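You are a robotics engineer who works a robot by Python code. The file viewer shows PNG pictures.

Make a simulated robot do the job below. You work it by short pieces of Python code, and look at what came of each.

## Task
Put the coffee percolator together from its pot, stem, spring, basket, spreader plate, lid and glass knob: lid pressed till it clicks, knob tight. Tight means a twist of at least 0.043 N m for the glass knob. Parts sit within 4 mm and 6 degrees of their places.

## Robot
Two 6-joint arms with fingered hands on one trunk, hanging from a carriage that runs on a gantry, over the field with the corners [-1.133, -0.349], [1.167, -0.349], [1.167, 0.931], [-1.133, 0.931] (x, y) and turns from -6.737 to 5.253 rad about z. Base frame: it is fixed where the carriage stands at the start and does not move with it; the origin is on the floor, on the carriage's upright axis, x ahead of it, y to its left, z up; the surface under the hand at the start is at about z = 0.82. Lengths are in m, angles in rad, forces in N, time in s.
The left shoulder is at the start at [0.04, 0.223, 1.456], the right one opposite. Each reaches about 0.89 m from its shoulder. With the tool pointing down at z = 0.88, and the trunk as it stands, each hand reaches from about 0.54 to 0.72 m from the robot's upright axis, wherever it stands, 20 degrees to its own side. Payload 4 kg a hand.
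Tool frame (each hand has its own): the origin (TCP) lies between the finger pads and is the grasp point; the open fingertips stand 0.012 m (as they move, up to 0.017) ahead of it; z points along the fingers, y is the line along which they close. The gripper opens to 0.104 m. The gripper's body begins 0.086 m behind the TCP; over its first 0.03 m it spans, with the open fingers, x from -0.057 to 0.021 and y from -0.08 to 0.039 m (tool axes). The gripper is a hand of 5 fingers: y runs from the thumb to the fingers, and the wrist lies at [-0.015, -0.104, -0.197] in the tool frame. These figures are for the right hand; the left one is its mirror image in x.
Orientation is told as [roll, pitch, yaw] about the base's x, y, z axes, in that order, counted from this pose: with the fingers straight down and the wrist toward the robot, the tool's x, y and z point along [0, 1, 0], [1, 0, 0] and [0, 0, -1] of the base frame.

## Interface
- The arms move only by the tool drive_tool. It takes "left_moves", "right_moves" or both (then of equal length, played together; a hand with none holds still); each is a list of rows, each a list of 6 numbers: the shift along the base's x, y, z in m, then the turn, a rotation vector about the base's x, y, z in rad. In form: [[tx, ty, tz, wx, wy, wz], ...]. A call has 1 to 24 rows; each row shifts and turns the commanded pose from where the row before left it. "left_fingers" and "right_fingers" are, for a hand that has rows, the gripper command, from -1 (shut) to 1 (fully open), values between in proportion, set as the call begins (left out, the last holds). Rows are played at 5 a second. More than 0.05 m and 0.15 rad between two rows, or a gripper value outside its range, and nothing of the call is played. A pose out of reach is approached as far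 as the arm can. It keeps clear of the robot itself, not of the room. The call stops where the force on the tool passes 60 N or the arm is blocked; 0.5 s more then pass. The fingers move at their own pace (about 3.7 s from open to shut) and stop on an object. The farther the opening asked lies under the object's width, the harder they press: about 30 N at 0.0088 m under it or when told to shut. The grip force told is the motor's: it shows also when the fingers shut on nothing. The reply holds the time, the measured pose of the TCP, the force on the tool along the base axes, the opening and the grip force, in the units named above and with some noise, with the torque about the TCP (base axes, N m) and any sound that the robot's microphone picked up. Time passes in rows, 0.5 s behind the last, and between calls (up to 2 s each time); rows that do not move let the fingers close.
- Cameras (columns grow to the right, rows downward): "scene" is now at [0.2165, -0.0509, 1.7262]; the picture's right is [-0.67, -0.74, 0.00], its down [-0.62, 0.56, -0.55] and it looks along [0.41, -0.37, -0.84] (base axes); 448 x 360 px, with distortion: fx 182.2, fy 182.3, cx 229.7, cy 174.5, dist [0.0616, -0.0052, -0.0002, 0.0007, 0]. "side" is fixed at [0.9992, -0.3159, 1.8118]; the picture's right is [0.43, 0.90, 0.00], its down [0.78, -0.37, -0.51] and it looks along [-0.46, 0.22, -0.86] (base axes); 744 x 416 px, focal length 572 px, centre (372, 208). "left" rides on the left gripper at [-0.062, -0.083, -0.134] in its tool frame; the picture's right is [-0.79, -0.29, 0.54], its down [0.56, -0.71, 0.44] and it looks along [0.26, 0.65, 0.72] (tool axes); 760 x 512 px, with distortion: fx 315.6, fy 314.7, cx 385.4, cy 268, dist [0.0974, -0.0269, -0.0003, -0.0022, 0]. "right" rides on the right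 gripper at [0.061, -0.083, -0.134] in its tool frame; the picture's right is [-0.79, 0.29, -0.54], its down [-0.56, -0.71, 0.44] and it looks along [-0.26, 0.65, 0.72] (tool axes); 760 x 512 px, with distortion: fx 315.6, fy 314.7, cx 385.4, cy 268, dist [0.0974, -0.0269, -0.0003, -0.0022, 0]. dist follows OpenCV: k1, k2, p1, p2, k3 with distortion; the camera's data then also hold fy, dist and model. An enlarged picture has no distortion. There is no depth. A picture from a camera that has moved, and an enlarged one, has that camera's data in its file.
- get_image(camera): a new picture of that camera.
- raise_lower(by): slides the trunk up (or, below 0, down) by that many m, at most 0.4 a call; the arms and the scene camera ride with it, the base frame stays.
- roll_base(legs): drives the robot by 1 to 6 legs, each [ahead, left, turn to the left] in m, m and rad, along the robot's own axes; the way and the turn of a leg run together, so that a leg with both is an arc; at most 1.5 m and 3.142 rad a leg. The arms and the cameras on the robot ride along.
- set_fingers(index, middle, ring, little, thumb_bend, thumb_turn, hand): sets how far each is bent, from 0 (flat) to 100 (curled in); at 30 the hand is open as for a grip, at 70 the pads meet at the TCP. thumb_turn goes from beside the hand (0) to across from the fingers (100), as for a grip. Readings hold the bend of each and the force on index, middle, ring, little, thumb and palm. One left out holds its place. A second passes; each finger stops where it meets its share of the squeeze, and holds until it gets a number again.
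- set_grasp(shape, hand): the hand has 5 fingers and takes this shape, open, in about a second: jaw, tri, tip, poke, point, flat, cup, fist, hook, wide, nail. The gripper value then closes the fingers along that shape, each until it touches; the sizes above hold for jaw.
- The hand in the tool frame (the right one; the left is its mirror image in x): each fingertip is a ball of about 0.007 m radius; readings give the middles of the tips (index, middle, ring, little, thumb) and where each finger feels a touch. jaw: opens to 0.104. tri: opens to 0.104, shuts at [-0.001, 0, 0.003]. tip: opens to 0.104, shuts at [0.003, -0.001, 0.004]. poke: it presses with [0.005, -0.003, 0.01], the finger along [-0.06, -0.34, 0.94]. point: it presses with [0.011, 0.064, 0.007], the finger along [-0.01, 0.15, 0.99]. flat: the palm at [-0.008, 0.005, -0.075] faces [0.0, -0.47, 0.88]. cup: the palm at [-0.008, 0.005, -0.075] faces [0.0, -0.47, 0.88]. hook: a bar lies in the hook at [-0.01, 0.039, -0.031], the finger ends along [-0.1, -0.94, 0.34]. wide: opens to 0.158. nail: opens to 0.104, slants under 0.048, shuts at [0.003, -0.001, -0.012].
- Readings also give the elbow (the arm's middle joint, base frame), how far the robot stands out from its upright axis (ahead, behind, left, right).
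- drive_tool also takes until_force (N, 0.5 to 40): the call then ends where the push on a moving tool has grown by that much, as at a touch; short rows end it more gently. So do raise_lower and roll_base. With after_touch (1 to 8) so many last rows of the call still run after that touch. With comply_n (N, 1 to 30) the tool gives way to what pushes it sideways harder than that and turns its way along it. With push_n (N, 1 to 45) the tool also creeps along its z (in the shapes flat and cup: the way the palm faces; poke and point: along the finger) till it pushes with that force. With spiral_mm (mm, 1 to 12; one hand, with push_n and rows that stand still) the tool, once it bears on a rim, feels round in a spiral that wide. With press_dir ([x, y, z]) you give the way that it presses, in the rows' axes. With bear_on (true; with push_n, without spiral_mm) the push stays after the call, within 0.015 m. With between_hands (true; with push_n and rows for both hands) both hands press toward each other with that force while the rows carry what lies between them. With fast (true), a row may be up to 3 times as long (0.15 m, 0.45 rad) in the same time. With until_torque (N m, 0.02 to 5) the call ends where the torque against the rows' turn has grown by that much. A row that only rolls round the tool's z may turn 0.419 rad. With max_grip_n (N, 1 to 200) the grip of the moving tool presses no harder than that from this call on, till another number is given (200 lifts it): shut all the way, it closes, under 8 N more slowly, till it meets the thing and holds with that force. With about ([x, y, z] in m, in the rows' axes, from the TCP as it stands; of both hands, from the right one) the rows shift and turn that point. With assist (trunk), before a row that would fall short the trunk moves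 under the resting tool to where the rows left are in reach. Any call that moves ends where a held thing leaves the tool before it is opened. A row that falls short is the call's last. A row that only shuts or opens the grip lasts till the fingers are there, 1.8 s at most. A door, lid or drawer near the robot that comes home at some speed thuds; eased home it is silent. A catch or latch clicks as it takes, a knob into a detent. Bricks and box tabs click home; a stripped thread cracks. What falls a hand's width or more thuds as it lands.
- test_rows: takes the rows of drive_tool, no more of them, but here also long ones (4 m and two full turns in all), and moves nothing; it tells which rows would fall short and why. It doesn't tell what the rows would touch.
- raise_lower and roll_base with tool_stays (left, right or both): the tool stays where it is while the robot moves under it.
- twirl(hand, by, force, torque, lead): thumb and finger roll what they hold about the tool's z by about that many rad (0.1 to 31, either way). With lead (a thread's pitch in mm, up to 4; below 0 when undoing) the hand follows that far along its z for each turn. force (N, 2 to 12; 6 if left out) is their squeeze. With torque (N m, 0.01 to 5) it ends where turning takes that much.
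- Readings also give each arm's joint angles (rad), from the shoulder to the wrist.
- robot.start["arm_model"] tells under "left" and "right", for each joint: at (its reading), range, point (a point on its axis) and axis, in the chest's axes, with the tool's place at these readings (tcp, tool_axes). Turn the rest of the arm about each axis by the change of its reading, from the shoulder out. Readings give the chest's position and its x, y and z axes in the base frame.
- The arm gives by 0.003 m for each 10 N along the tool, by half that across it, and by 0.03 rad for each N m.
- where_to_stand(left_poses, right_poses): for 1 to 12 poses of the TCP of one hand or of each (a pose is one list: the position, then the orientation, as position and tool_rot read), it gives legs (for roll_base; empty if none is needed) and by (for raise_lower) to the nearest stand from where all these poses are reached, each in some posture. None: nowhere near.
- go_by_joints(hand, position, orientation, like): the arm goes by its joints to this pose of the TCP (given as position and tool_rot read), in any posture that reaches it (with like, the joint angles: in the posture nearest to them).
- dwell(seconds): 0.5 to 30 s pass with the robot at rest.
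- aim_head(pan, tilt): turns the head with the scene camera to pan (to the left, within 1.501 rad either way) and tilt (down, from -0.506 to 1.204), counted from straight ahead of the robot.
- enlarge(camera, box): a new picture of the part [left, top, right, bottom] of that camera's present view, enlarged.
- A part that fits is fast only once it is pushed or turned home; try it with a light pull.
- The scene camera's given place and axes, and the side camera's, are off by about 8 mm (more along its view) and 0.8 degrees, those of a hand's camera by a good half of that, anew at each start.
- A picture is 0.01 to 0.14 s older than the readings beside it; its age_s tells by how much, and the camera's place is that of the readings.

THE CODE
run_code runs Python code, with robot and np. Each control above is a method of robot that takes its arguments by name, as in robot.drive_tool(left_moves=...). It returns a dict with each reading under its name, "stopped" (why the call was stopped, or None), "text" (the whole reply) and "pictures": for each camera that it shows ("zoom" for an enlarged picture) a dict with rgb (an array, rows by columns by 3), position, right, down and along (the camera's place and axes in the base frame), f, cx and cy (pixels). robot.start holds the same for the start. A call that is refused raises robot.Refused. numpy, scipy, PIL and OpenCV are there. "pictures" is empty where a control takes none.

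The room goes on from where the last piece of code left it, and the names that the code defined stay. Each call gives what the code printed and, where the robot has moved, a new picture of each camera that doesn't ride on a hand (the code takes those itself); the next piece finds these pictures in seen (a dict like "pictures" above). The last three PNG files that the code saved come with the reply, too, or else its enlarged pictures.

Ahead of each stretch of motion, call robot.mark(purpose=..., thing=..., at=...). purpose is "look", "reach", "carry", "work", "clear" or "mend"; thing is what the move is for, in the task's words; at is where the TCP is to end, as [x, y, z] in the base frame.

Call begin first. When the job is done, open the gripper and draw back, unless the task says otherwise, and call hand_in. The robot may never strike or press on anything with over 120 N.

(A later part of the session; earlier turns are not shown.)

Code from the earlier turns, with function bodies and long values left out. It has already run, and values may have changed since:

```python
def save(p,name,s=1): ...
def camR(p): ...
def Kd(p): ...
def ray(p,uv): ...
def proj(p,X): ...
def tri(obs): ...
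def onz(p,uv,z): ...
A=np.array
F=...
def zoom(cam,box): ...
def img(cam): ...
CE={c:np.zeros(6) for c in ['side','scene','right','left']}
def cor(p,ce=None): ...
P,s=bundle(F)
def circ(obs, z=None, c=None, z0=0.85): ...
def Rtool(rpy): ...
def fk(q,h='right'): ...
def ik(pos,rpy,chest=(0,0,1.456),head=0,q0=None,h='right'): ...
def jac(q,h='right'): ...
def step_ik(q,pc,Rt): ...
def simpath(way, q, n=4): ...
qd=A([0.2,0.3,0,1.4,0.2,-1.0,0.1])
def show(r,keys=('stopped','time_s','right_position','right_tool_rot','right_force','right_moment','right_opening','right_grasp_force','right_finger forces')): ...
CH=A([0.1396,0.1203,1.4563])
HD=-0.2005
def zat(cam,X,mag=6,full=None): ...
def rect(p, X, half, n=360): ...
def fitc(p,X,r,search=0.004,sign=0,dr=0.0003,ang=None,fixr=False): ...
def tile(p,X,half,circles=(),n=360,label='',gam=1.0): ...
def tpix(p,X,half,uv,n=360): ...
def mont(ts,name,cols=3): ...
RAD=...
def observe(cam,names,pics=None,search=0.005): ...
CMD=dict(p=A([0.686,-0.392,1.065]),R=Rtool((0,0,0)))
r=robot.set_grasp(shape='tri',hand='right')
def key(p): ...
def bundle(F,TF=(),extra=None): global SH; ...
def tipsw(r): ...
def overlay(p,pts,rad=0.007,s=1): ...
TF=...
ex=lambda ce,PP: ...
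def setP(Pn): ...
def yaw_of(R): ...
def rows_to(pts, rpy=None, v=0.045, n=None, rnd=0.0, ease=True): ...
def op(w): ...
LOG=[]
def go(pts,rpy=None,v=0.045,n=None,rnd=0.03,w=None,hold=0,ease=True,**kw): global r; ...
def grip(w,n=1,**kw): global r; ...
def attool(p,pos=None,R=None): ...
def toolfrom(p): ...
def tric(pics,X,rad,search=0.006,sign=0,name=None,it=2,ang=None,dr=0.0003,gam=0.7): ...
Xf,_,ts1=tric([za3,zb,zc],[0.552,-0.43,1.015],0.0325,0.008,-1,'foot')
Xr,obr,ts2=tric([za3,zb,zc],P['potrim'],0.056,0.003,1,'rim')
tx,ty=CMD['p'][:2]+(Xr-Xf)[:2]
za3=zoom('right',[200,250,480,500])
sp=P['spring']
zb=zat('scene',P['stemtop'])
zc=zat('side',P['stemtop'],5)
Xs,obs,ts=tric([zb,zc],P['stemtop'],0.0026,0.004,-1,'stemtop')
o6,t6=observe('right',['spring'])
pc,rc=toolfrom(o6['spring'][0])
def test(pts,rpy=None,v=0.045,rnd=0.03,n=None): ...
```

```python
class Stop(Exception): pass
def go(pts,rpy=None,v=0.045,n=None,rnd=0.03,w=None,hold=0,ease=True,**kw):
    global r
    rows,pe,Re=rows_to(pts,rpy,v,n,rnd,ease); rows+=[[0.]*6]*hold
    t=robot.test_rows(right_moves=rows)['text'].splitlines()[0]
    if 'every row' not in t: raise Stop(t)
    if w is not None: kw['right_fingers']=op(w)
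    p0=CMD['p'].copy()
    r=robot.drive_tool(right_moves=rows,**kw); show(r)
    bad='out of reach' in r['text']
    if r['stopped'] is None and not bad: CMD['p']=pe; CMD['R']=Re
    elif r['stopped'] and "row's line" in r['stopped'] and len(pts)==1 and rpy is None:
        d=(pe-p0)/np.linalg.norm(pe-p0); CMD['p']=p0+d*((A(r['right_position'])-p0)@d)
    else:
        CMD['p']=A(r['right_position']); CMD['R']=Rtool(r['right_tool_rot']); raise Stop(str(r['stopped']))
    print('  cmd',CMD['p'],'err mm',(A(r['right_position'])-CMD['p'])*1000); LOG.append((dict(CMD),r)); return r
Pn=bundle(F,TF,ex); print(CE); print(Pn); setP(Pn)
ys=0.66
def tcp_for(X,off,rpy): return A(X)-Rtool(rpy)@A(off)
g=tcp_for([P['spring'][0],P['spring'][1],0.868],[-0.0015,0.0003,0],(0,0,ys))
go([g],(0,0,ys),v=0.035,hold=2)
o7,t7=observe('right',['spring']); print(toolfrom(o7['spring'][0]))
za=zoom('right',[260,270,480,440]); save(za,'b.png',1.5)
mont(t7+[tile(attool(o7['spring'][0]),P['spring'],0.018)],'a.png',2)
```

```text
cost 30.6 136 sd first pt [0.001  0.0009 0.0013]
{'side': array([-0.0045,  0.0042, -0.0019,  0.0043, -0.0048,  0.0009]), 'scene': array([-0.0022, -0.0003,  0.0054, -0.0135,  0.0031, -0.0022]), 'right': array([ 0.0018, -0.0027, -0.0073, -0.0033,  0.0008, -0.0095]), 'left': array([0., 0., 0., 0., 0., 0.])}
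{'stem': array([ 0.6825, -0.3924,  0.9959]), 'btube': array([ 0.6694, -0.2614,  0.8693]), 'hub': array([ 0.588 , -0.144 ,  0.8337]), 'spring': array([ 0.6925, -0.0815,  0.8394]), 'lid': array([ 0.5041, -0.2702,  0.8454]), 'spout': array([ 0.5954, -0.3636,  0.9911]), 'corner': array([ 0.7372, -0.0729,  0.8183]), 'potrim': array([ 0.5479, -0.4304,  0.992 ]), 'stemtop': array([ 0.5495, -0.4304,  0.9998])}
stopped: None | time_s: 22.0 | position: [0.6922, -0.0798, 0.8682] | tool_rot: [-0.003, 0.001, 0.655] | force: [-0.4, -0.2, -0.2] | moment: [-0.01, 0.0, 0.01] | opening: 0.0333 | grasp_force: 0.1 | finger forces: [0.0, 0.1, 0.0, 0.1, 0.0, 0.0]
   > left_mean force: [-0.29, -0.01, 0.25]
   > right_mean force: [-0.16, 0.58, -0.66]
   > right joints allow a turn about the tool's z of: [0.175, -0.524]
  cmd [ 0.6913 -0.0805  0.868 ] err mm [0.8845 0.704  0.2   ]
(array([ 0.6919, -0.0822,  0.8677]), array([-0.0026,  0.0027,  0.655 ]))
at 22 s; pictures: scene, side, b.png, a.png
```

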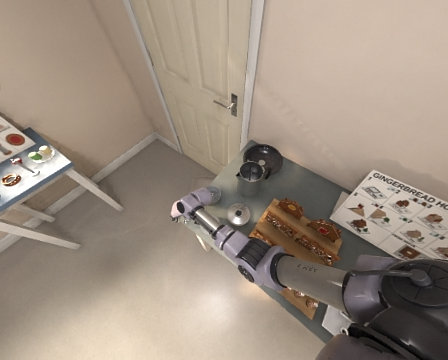

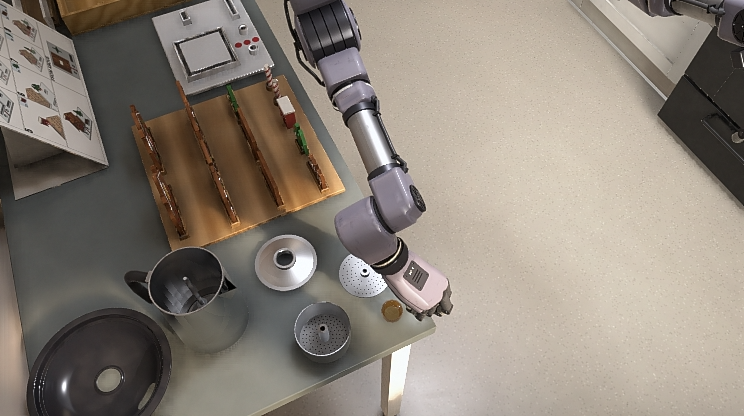

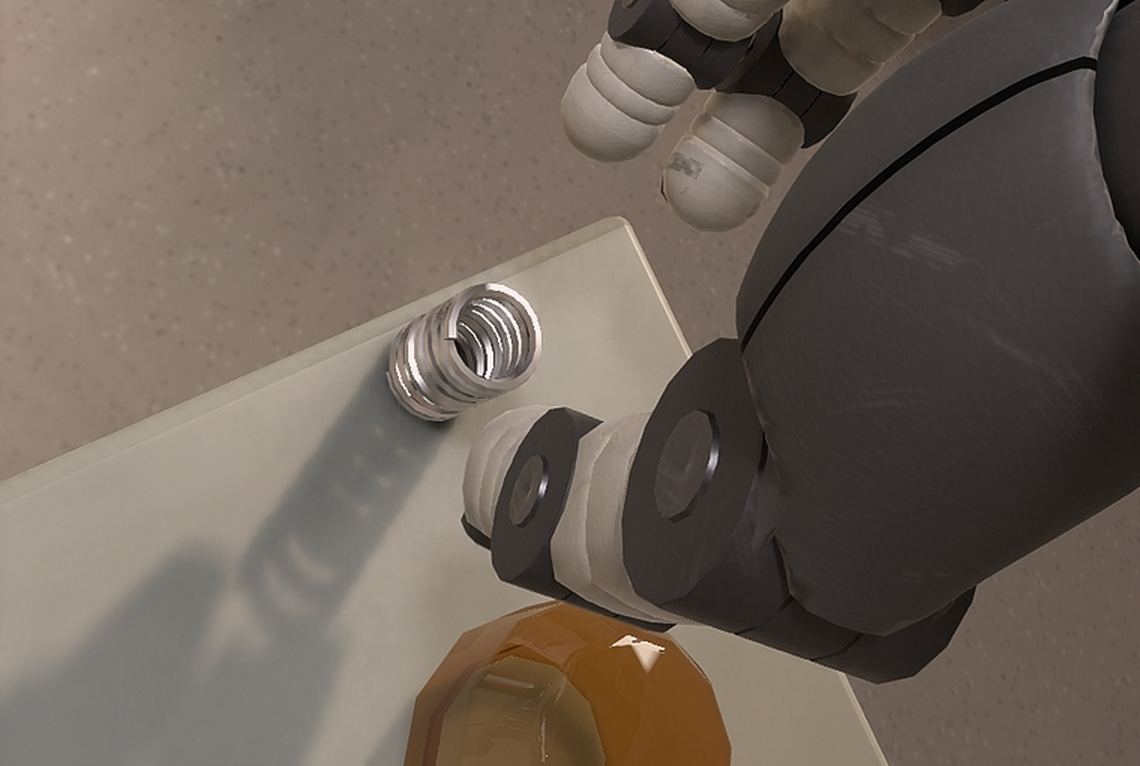

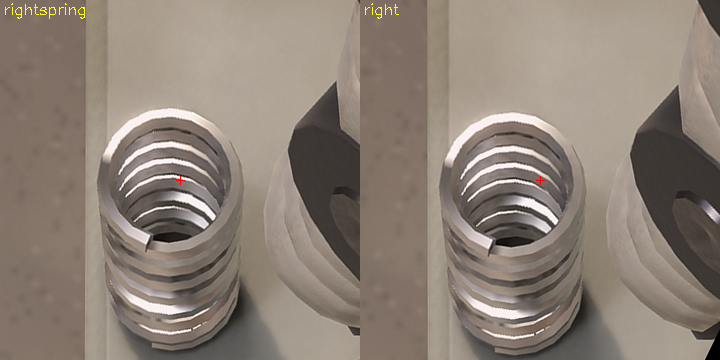

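```python
F['spring'].append(tpix(o7['spring'][0],P['spring'],0.018,(170.5,180)))
pa=attool(za); tt=[CMD['p']+CMD['R']@A(r['right_fingertips'][i]) for i in (0,1,4)]
print(r['right_fingertips'])
overlay(pa,tt,s=1.5)
TF+= [(pa,A((612,109))/1.5,tt[0],.0005),(pa,A((717,177))/1.5,tt[1],.0005),(pa,A((526,476))/1.5,tt[2],.001)]
obs_sp=tpix(attool(o7['spring'][0]),P['spring'],0.018,(512.5,184))
Pn=bundle(F,TF,ex); print(CE); print(Pn); setP(Pn)
save(overlay(pa,tt,s=1.5),'a.png')
Xsp=onz(cor(obs_sp[0]),obs_sp[1],P['spring'][2]); print(Xsp,CMD['R'].T@(Xsp-CMD['p']))
```

```text
[[0.0082, 0.0235, 0.0036], [-0.0104, 0.0236, 0.0032], [-0.0258, -0.0077, -0.0541], [-0.042, -0.0101, -0.0618], [0.0008, -0.0245, 0.0028]]
right [602. 114.]
right [715. 188.]
right [524. 482.]
cost 33.7 148 sd first pt [0.0008 0.0006 0.0011]
{'side': array([-0.0048,  0.004 , -0.0015,  0.0047, -0.0046,  0.001 ]), 'scene': array([-0.0019,  0.0003,  0.005 , -0.0138,  0.0032, -0.002 ]), 'right': array([ 0.0012, -0.0019, -0.0077, -0.0034,  0.0008, -0.0093]), 'left': array([0., 0., 0., 0., 0., 0.])}
{'stem': array([ 0.6817, -0.3923,  0.9954]), 'btube': array([ 0.6686, -0.2612,  0.8688]), 'hub': array([ 0.5872, -0.1437,  0.8332]), 'spring': array([ 0.6917, -0.0812,  0.8389]), 'lid': array([ 0.5032, -0.27  ,  0.8449]), 'spout': array([ 0.5945, -0.3634,  0.9906]), 'corner': array([ 0.7364, -0.0726,  0.8178]), 'potrim': array([ 0.547 , -0.4303,  0.9914]), 'stemtop': array([ 0.5487, -0.4302,  0.9993])}
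right [607. 107.]
right [719. 182.]
right [529. 474.]
[ 0.6913 -0.0792  0.8389] [0.001  0.0008 0.0291]
at 22 s; pictures: a.png
```

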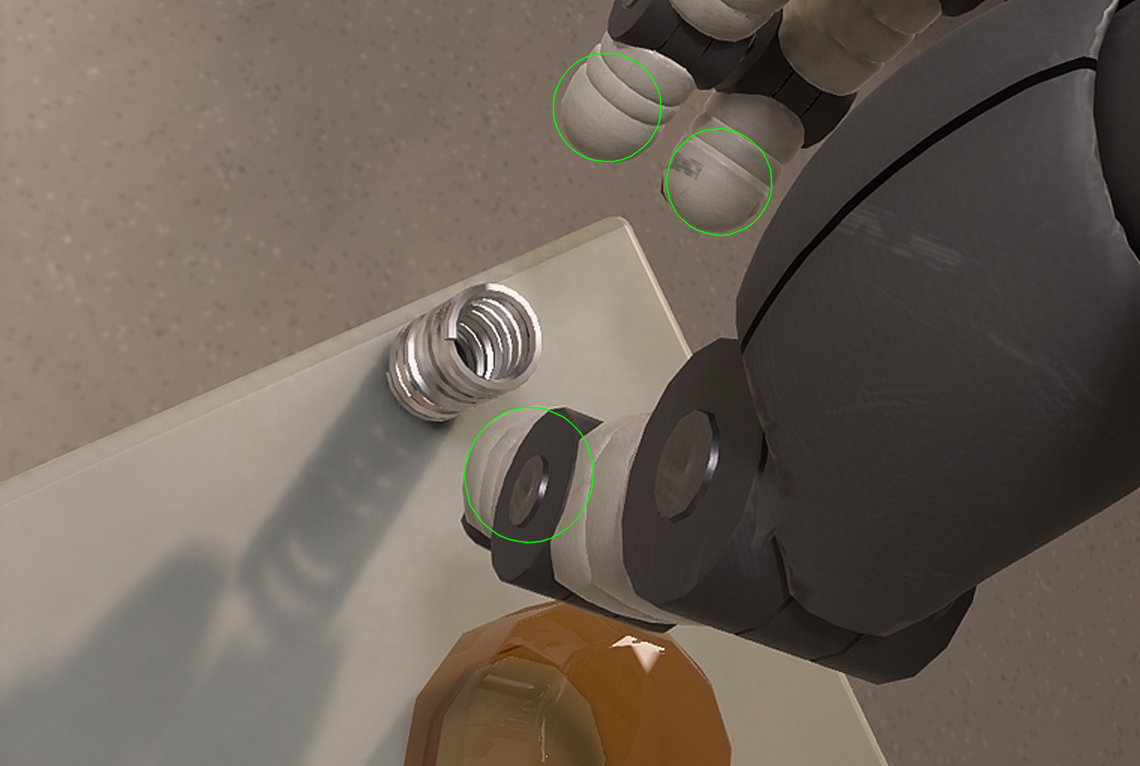

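```python
g=tcp_for([Xsp[0],Xsp[1],0.8352],[-0.0012,0.0003,0],(0,0,ys))
go([g],v=0.015,w=0.026)
HB=[300,300,430,390]
zpre=zoom('right',HB)
grip(0.0,n=3,max_grip_n=6)
zpost=zoom('right',HB)
mont([zpre['rgb'],zpost['rgb']],'a.png',2)
save(zat('side',CMD['p']),'b.png');save(zat('scene',CMD['p']),'c.png',2)
```

```text
stopped: None | time_s: 23.2 | position: [0.6894, -0.0777, 0.8349] | tool_rot: [-0.002, 0.003, 0.66] | force: [0.4, 0.3, 0.5] | moment: [0.0, 0.0, 0.0] | opening: 0.0263 | grasp_force: 0.1 | finger forces: [0.1, 0.0, 0.0, 0.0, 0.0, 0.0]
   > right joints allow a turn about the tool's z of: [0.349, -0.175]
  cmd [ 0.6903 -0.0785  0.8352] err mm [-0.94    0.7812 -0.3   ]
stopped: None | time_s: 25.1 | position: [0.6896, -0.0778, 0.8352] | tool_rot: [-0.002, 0.001, 0.66] | force: [0.5, 0.1, -0.6] | moment: [0.0, 0.0, -0.03] | opening: 0.0082 | grasp_force: 4.4 | finger forces: [2.2, 1.7, 0.0, 0.1, 3.4, 0.0]
   > left_mean force: [-0.09, -0.12, 0.04]
   > right_mean force: [0.0, 0.05, 0.13]
   > right_touch: [[0.002, 0.0052, 0.0036], [-0.0063, 0.0045, 0.0045], -, -, [0.0003, -0.0079, 0.0035]]
   > right joints allow a turn about the tool's z of: [0.349, -0.175]
  tips [[0.006, 0.0091, 0.004], [-0.0102, 0.0092, 0.0043], [0.0006, -0.0147, 0.0033]]
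at 25 s; pictures: scene, side, a.png, b.png, c.png
```

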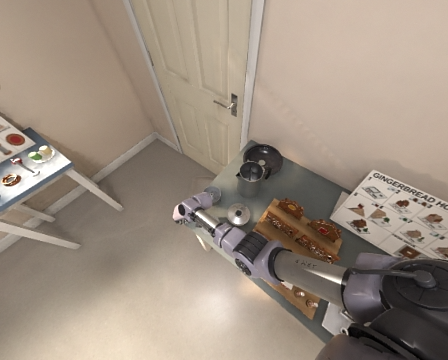

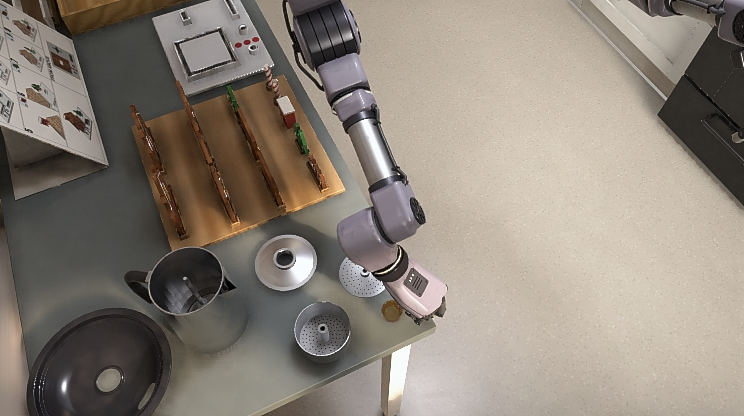

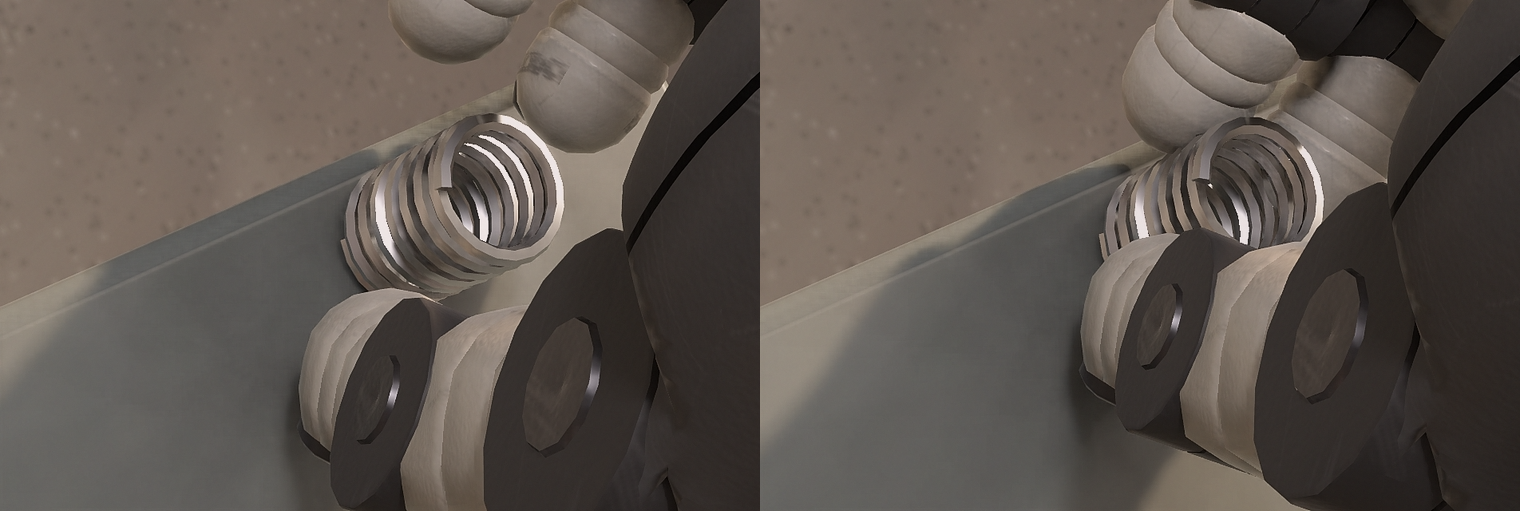

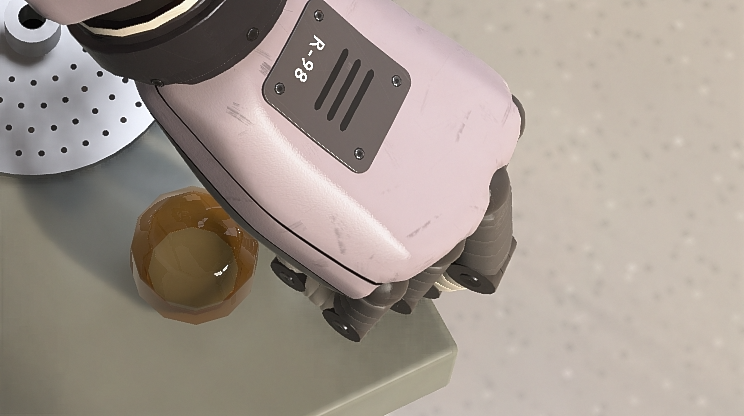

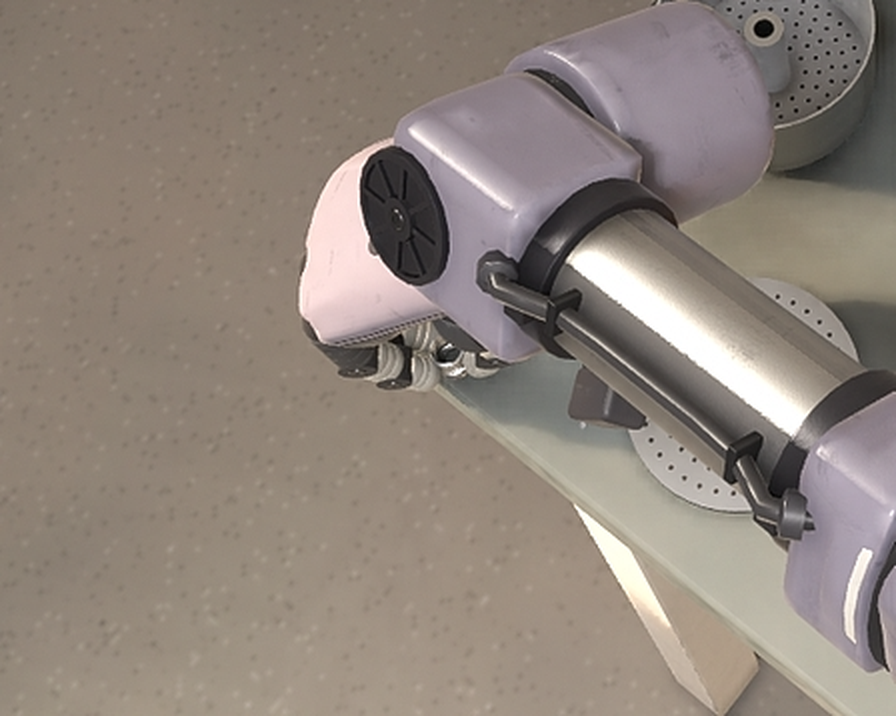

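```python
st=P['stemtop']
robot.mark(purpose='carry',thing='spring',at=[st[0],st[1],0.975])
h=tcp_for([st[0],st[1],1.034],[-0.0018,-0.0005,0],(0,0,0))
go([CMD['p']+[0,0,0.035],[0.655,-0.22,0.95],[0.60,-0.33,1.04],h],(0,0,0),v=0.04,rnd=0.04,hold=2)
zh=zoom('right',HB); print(toolfrom(zh)); print(r['right_fingertips'])
mont([zpost['rgb'],zh['rgb']],'a.png',2)
zb=zat('scene',st+[0,0,.015]); zc=zat('side',st+[0,0,.015]); save(zc,'b.png',1.5);save(zb['rgb'][90:270,112:336],'c.png',4)
```

```text
stopped: None | time_s: 28.2 | position: [0.5496, -0.4279, 1.034] | tool_rot: [0.002, 0.004, 0.004] | force: [0.2, 0.8, -0.9] | moment: [-0.01, -0.03, 0.02] | opening: 0.0081 | grasp_force: 4.7 | finger forces: [2.6, 1.5, 0.0, 0.1, 3.4, 0.0]
   > left_mean force: [0.1, 0.37, -0.1]
   > right_mean force: [0.0, -0.74, 0.69]
   > right_touch: [[0.0016, 0.005, 0.004], [-0.0055, 0.0052, 0.0044], -, -, [-0.0005, -0.0088, 0.0035]]
   > right joints allow a turn about the tool's z of: [2.443, -1.92]
  cmd [ 0.5492 -0.4284  1.034 ] err mm [0.3946 0.5244 0.    ]
(array([ 0.5486, -0.428 ,  1.0329]), array([-0.0002,  0.0034,  0.0026]))
[[0.006, 0.0091, 0.004], [-0.0102, 0.0092, 0.0043], [-0.0266, -0.0054, -0.0629], [-0.0418, -0.0085, -0.0672], [-0.0002, -0.0139, 0.0026]]
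at 28 s; pictures: scene, side, a.png, b.png, c.png
```

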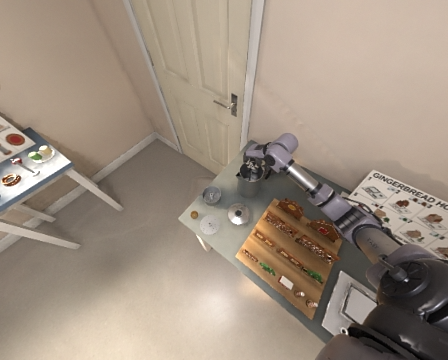

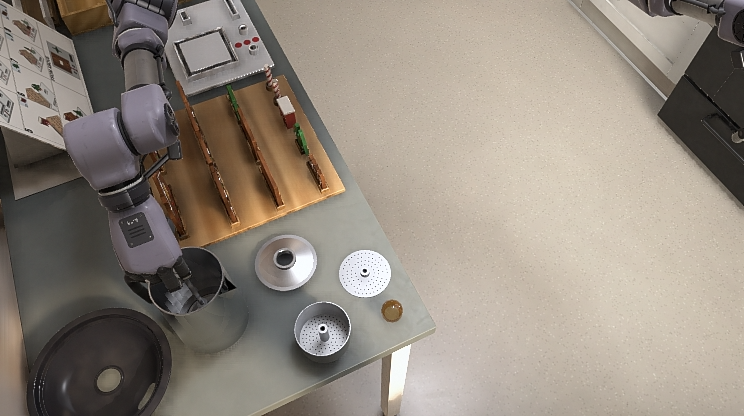

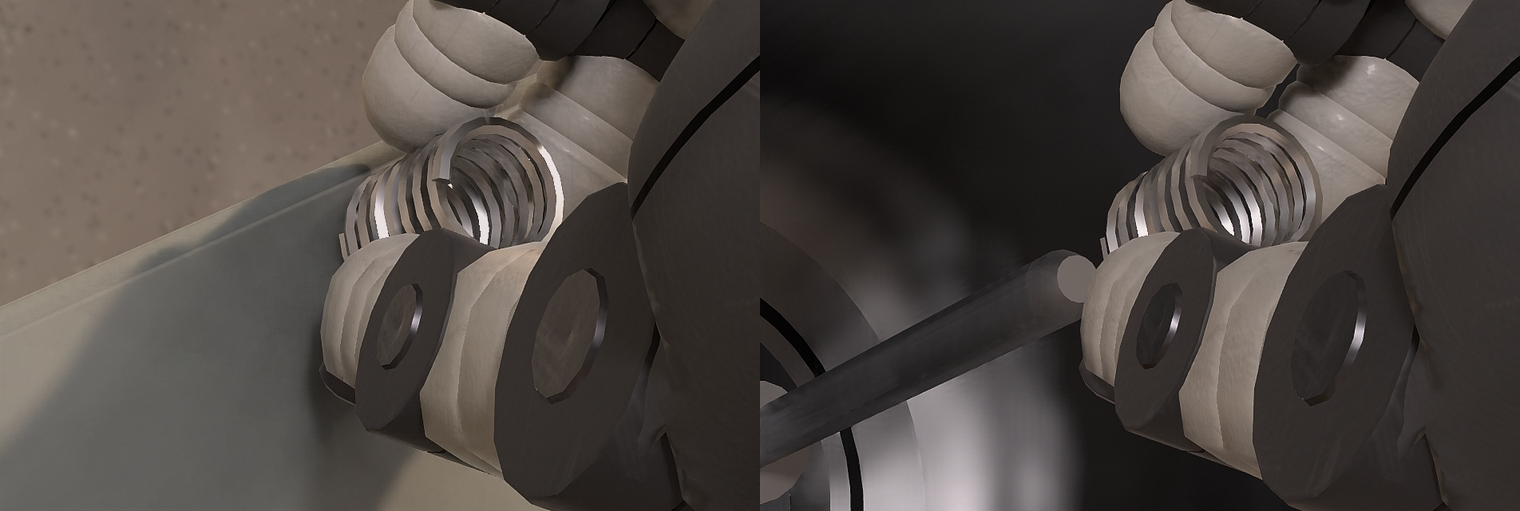

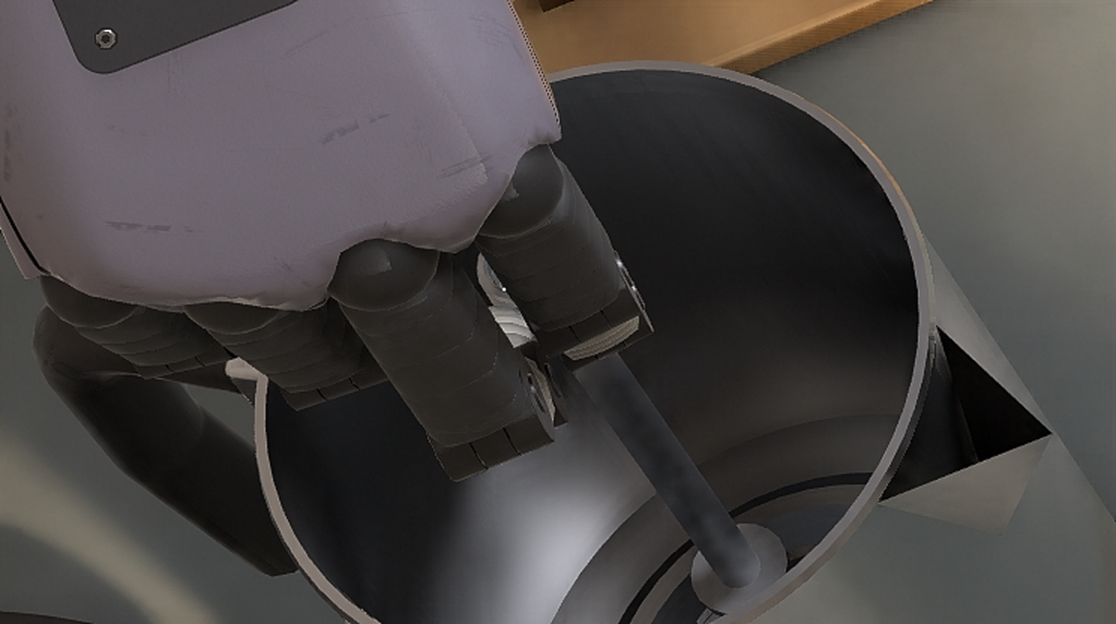

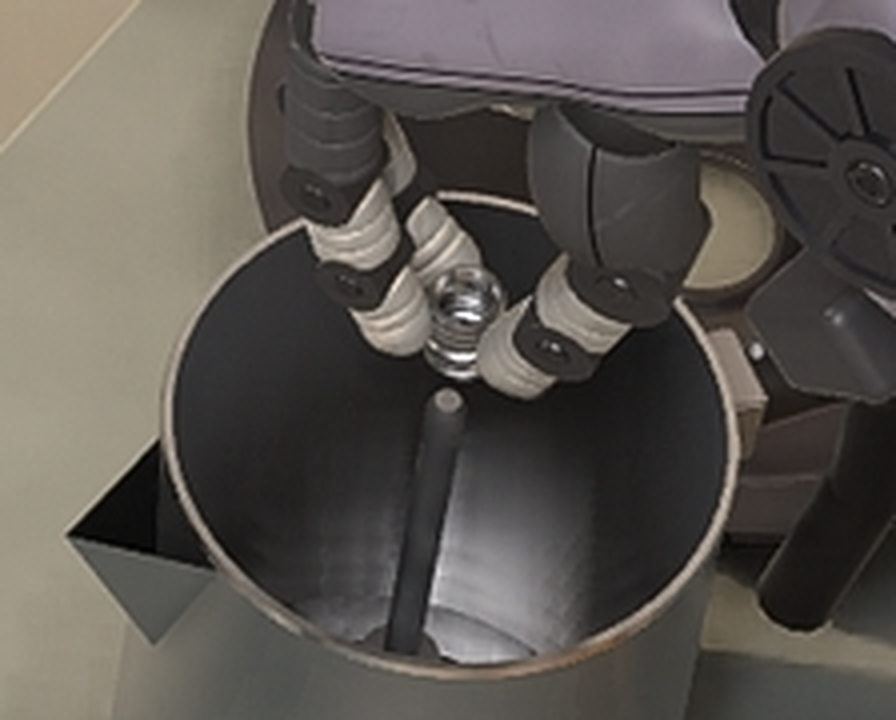

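```python
ph=attool(zh)
c1=fitc(ph,CMD['p']+[-0.0005,-0.0018,0.0037],0.0072,0.002,0,dr=0.00015,ang=np.arange(-150,60,4),fixr=True)
c2=fitc(ph,st,0.0026,0.003,-1,dr=0.00015,fixr=True); print(c1,c2,(c2[0]-c1[0])*1000)
c3=fitc(zb,st,0.0026,0.003,-1); print(c3, onz(cor(zb),(112+466/4,90+296/4),c1[0][2]))
mont([tile(ph,c1[0],0.015,[c1[:2]]),tile(ph,c2[0],0.015,[c2[:2]]),tile(ph,c1[0]-[0,0,0.019],0.015,[c1[:2]])],'a.png')
```

```text
(array([ 0.5472, -0.4281,  1.0377]), 0.0072, np.float64(0.8979086417437757)) (array([ 0.5497, -0.4308,  0.9993]), 0.0026, np.float64(1.0116009293932793)) [  2.5104  -2.6528 -38.3844]
(array([ 0.5487, -0.4294,  0.9993]), np.float64(0.0027092589908599405), np.float64(1.1354705030674452)) [ 0.5482 -0.4276  1.0377]
at 28 s; pictures: a.png
```

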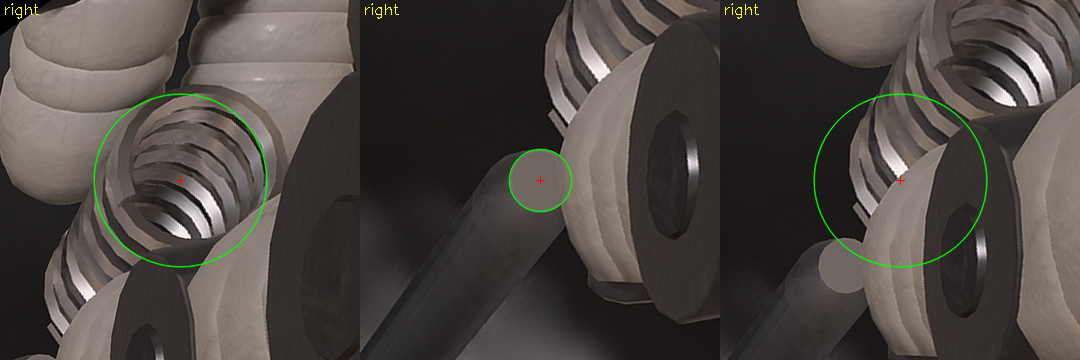

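```python
t=CMD['p']+[0.0008,-0.001,0]
go([[t[0],t[1],1.022]],v=0.02)
go([[t[0],t[1],0.970]],v=0.005,ease=False,until_force=2.5)
zh=zoom('right',[240,270,480,440]); save(zh,'a.png',1.5)
zb=zat('scene',st); save(zb,'b.png',2)
```

```text
stopped: None | time_s: 28.9 | position: [0.55, -0.4275, 1.0218] | tool_rot: [0.0, 0.004, 0.004] | force: [-0.1, 0.5, -0.6] | moment: [0.03, 0.0, 0.01] | opening: 0.0081 | grasp_force: 4.5 | finger forces: [2.6, 1.5, 0.1, 0.0, 3.4, 0.1]
   > right_touch: [[0.0022, 0.0053, 0.0039], [-0.0062, 0.0046, 0.0045], -, -, [-0.0007, -0.0076, 0.0027]]
   > right joints allow a turn about the tool's z of: [2.618, -1.745]
  cmd [ 0.55   -0.4294  1.022 ] err mm [-0.0054  1.9244 -0.2   ]
stopped: None | time_s: 31.5 | position: [0.5492, -0.4288, 0.9684] | tool_rot: [0.0, 0.004, 0.004] | force: [1.3, 0.0, -0.6] | moment: [0.03, 0.01, 0.02] | opening: 0.0066 | grasp_force: 3.9 | finger forces: [2.7, 1.4, 0.1, 0.0, 3.3, 0.0]
   > right_touch: [[0.0027, 0.0054, 0.0041], [-0.0066, 0.0047, 0.0041], -, -, [-0.001, -0.0082, 0.0029]]
   > right joints allow a turn about the tool's z of: [2.967, -1.396]
  cmd [ 0.55   -0.4294  0.97  ] err mm [-0.8054  0.6244 -1.6   ]
at 32 s; pictures: scene, side, a.png, b.png
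```

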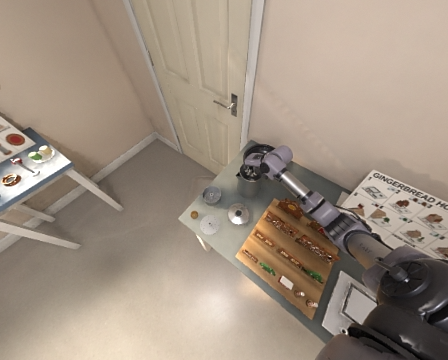

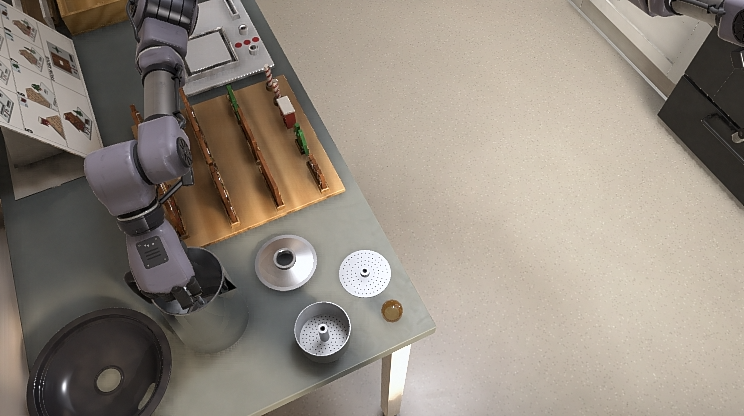

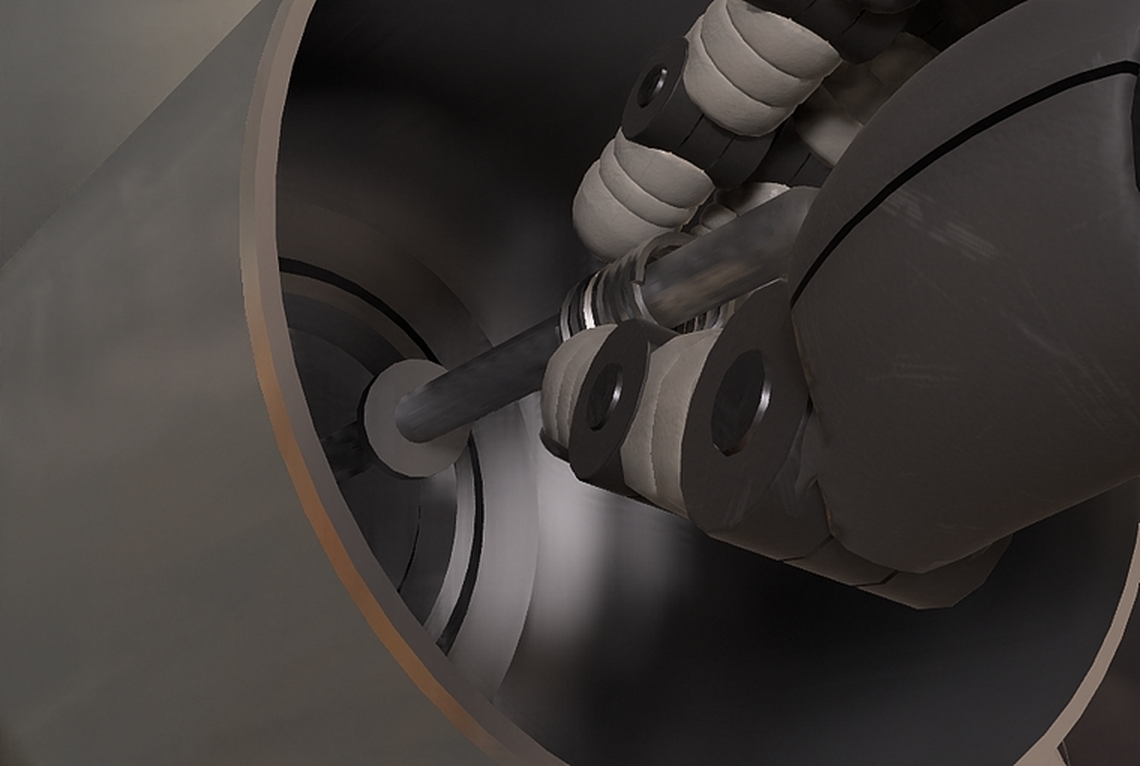

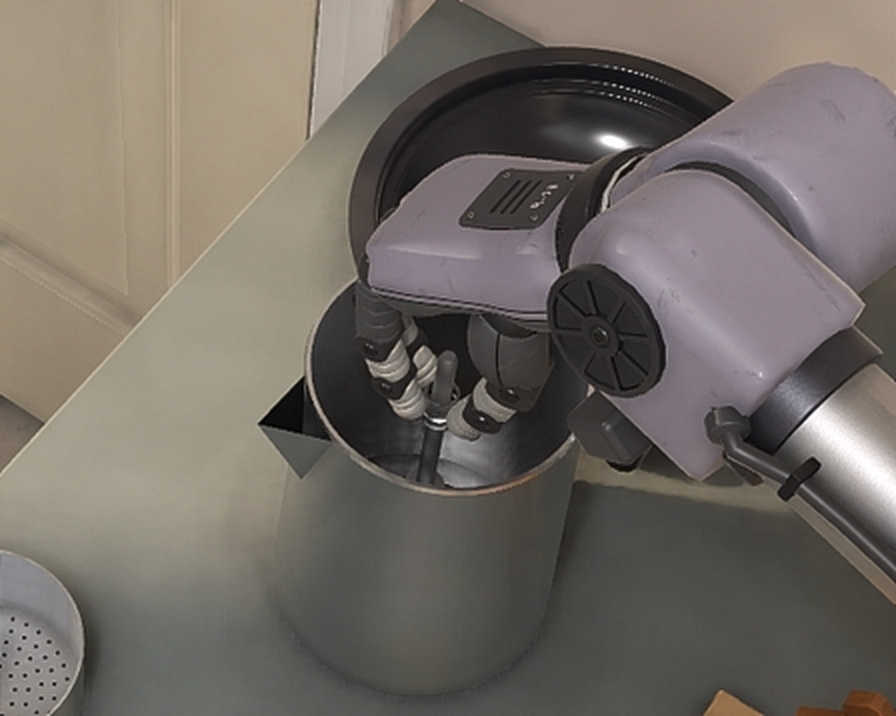

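```python
robot.mark(purpose='clear',thing='spring',at=[0.55,-0.429,1.03])
grip(0.026)
zh=zoom('right',[240,270,480,440]); save(zh,'a.png',1.5)
bt=P['btube']
robot.mark(purpose='reach',thing='basket',at=[bt[0],bt[1],0.864])
g=tcp_for([bt[0],bt[1],0.898],[-0.0015,-0.0003,0],(0,0,0))
go([[CMD['p'][0],CMD['p'][1],1.04],[0.645,-0.285,1.035],[g[0],g[1],0.95],g],v=0.04,rnd=0.025,w=0.032,hold=1)
zh=zoom('right',HB); ph=attool(zh); print(toolfrom(zh))
c1=fitc(ph,bt,0.0046,0.004,1,dr=0.00015); print(c1,CMD['R'].T@(c1[0]-CMD['p']))
zb=zat('scene',P['stemtop']); zc=zat('side',P['stemtop'],5)
mont([tile(ph,bt,0.015,[c1[:2]]),tile(zb,st,0.015),tile(zc,st,0.015)],'b.png'); save(zc,'c.png',1.5)
```

```text
stopped: None | time_s: 33.0 | position: [0.5493, -0.4288, 0.9687] | tool_rot: [0.0, 0.004, 0.004] | force: [-0.3, -0.4, 0.1] | moment: [-0.01, 0.01, 0.04] | opening: 0.0242 | grasp_force: 0.1 | finger forces: [0.0, 0.2, 0.0, 0.0, 0.0, 0.0]
   > left_mean force: [0.01, 0.01, -0.21]
   > right_mean force: [0.07, 0.26, 0.08]
   > right joints allow a turn about the tool's z of: [2.967, -1.396]
  tips [[0.0065, 0.0221, 0.0043], [-0.0095, 0.0197, 0.0036], [-0.0003, -0.0213, 0.0023]]
stopped: None | time_s: 35.7 | position: [0.6696, -0.2588, 0.8978] | tool_rot: [0.0, 0.006, 0.004] | force: [-0.8, 0.4, -0.4] | moment: [0.02, 0.01, 0.01] | opening: 0.0298 | grasp_force: 0.0 | finger forces: [0.0, 0.0, 0.0, 0.1, 0.0, 0.0]
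   > right joints allow a turn about the tool's z of: [1.745, -1.047]
  cmd [ 0.6689 -0.2597  0.898 ] err mm [ 0.7175  0.9074 -0.2   ]
(array([ 0.6688, -0.2599,  0.8972]), array([-0.0002,  0.0045,  0.0052]))
(array([ 0.6683, -0.2606,  0.8688]), np.float64(0.004480094259233775), np.float64(2.339886569675587)) [-0.0009 -0.0006  0.0292]
at 36 s; pictures: scene, side, a.png, b.png, c.png
```

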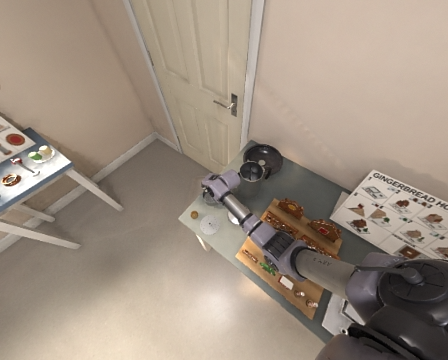

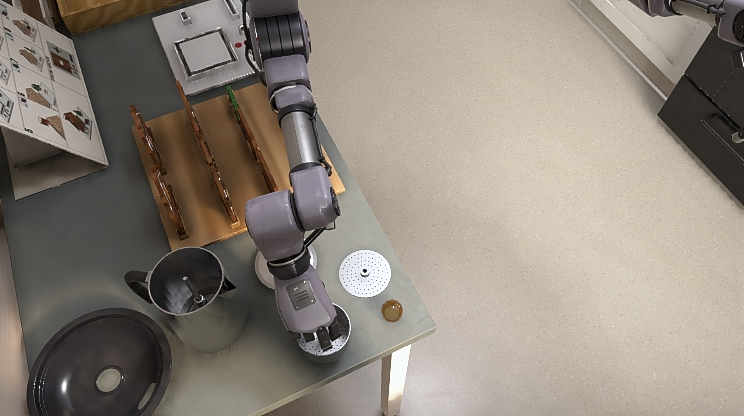

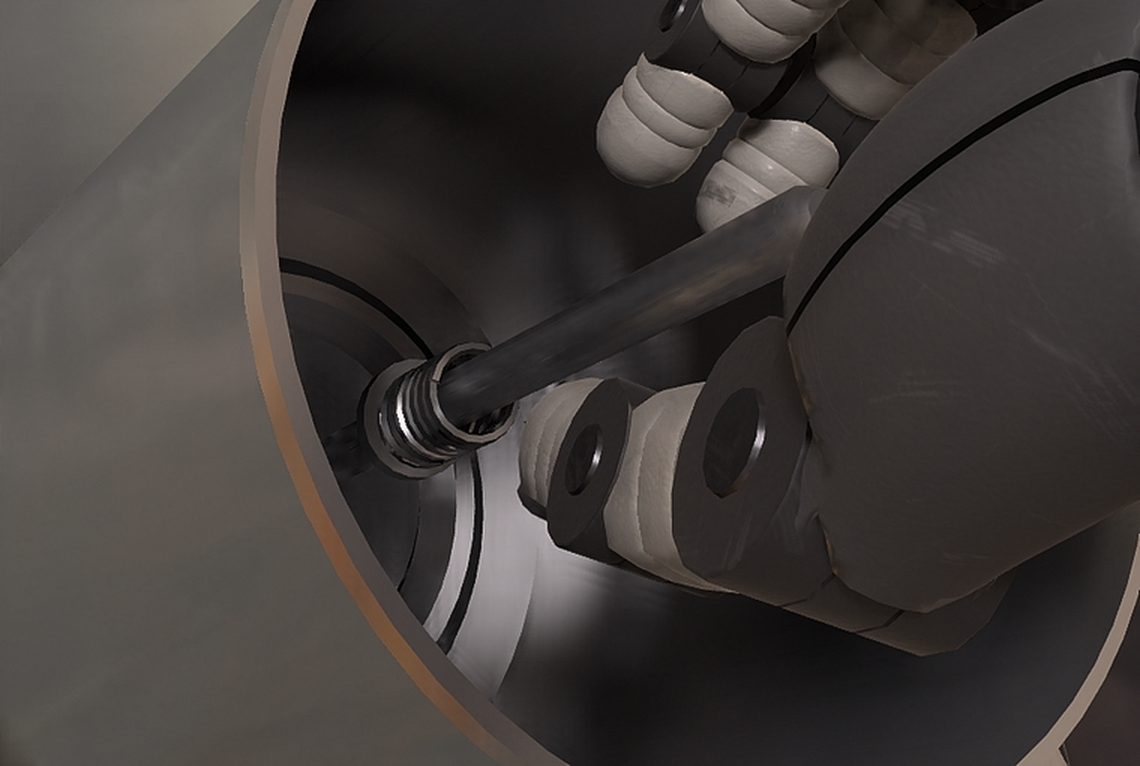

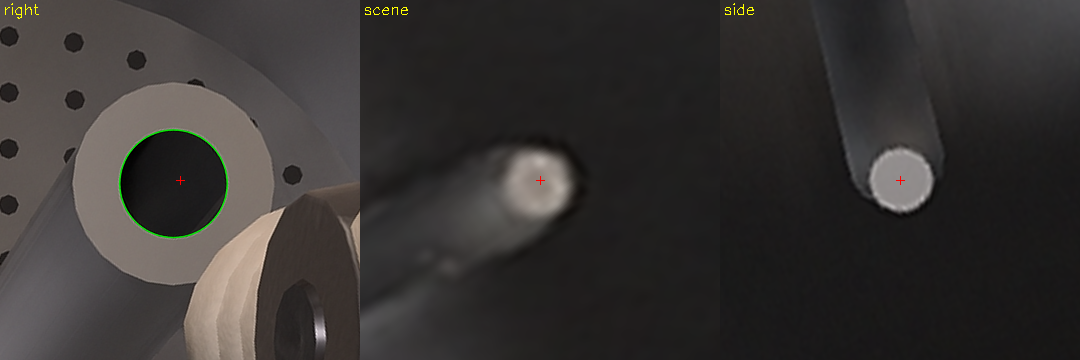

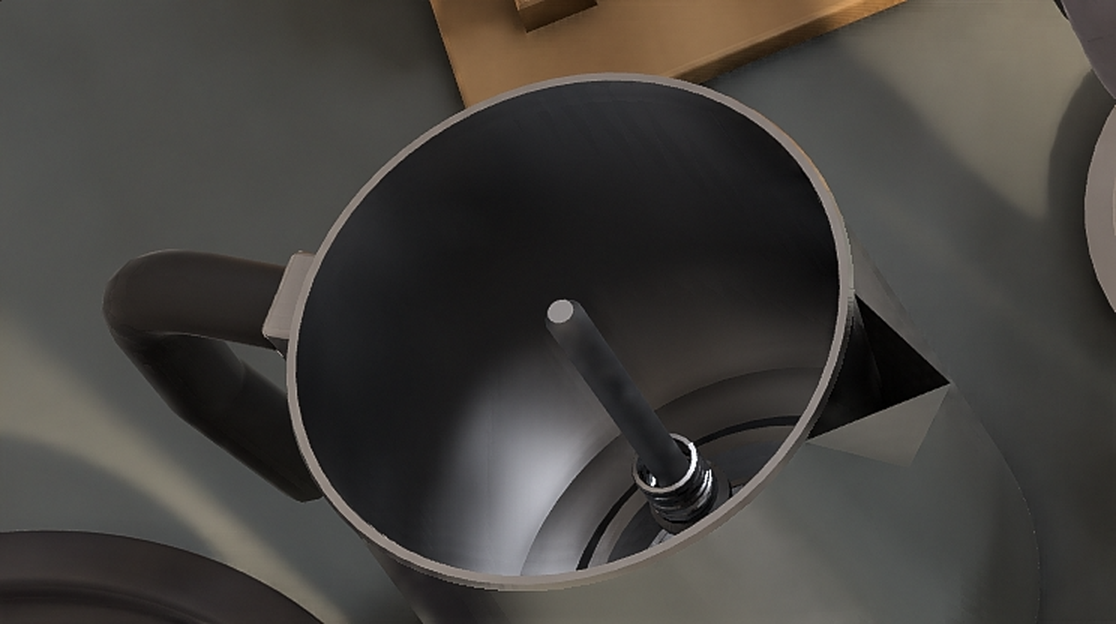

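```python
g=tcp_for([c1[0][0],c1[0][1],0.8645],[-0.0015,-0.0006,0],(0,0,0))
go([g],v=0.017)
BB=[130,170,520,500]
zpre=zoom('right',BB); zpre2=zoom('right',HB)
grip(0.0,n=3,max_grip_n=10)
zpost=zoom('right',BB); zpost2=zoom('right',HB)
mont([zpre['rgb'],zpost['rgb'],zpre2['rgb'],zpost2['rgb']],'a.png',2)
Gb=dict(CMD); print(toolfrom(zpre),toolfrom(zpost))
```

```text
stopped: None | time_s: 36.8 | position: [0.6688, -0.2596, 0.8652] | tool_rot: [0.0, 0.004, 0.004] | force: [0.1, 0.1, 0.1] | moment: [0.01, 0.03, 0.0] | opening: 0.0298 | grasp_force: 0.1 | finger forces: [0.1, 0.1, 0.0, 0.1, 0.1, 0.0]
   > right joints allow a turn about the tool's z of: [1.571, -0.698]
  cmd [ 0.6689 -0.2591  0.8645] err mm [-0.1067 -0.4736  0.7   ]
stopped: None | time_s: 38.9 | position: [0.6687, -0.2595, 0.865] | tool_rot: [0.0, 0.004, 0.004] | force: [-0.4, -0.3, -0.3] | moment: [-0.02, -0.02, 0.03] | opening: 0.0082 | grasp_force: 9.8 | finger forces: [5.4, 4.9, 0.0, 0.1, 9.4, 0.0]
   > left_mean force: [-0.05, -0.04, -0.1]
   > right_mean force: [-0.04, 0.04, -0.08]
   > right_touch: [[0.0038, 0.0045, 0.0041], [-0.0071, 0.0056, 0.0035], -, -, [-0.0022, -0.0091, 0.0032]]
   > right joints allow a turn about the tool's z of: [1.571, -0.698]
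  tips [[0.0052, 0.0095, 0.0032], [-0.0104, 0.0096, 0.004], [0.0001, -0.0138, 0.0028]]
(array([ 0.6695, -0.26  ,  0.8645]), array([-0.0009,  0.0031,  0.0048])) (array([ 0.6693, -0.26  ,  0.8642]), array([-0.0013,  0.0031,  0.0046]))
at 39 s; pictures: scene, side, a.png
```

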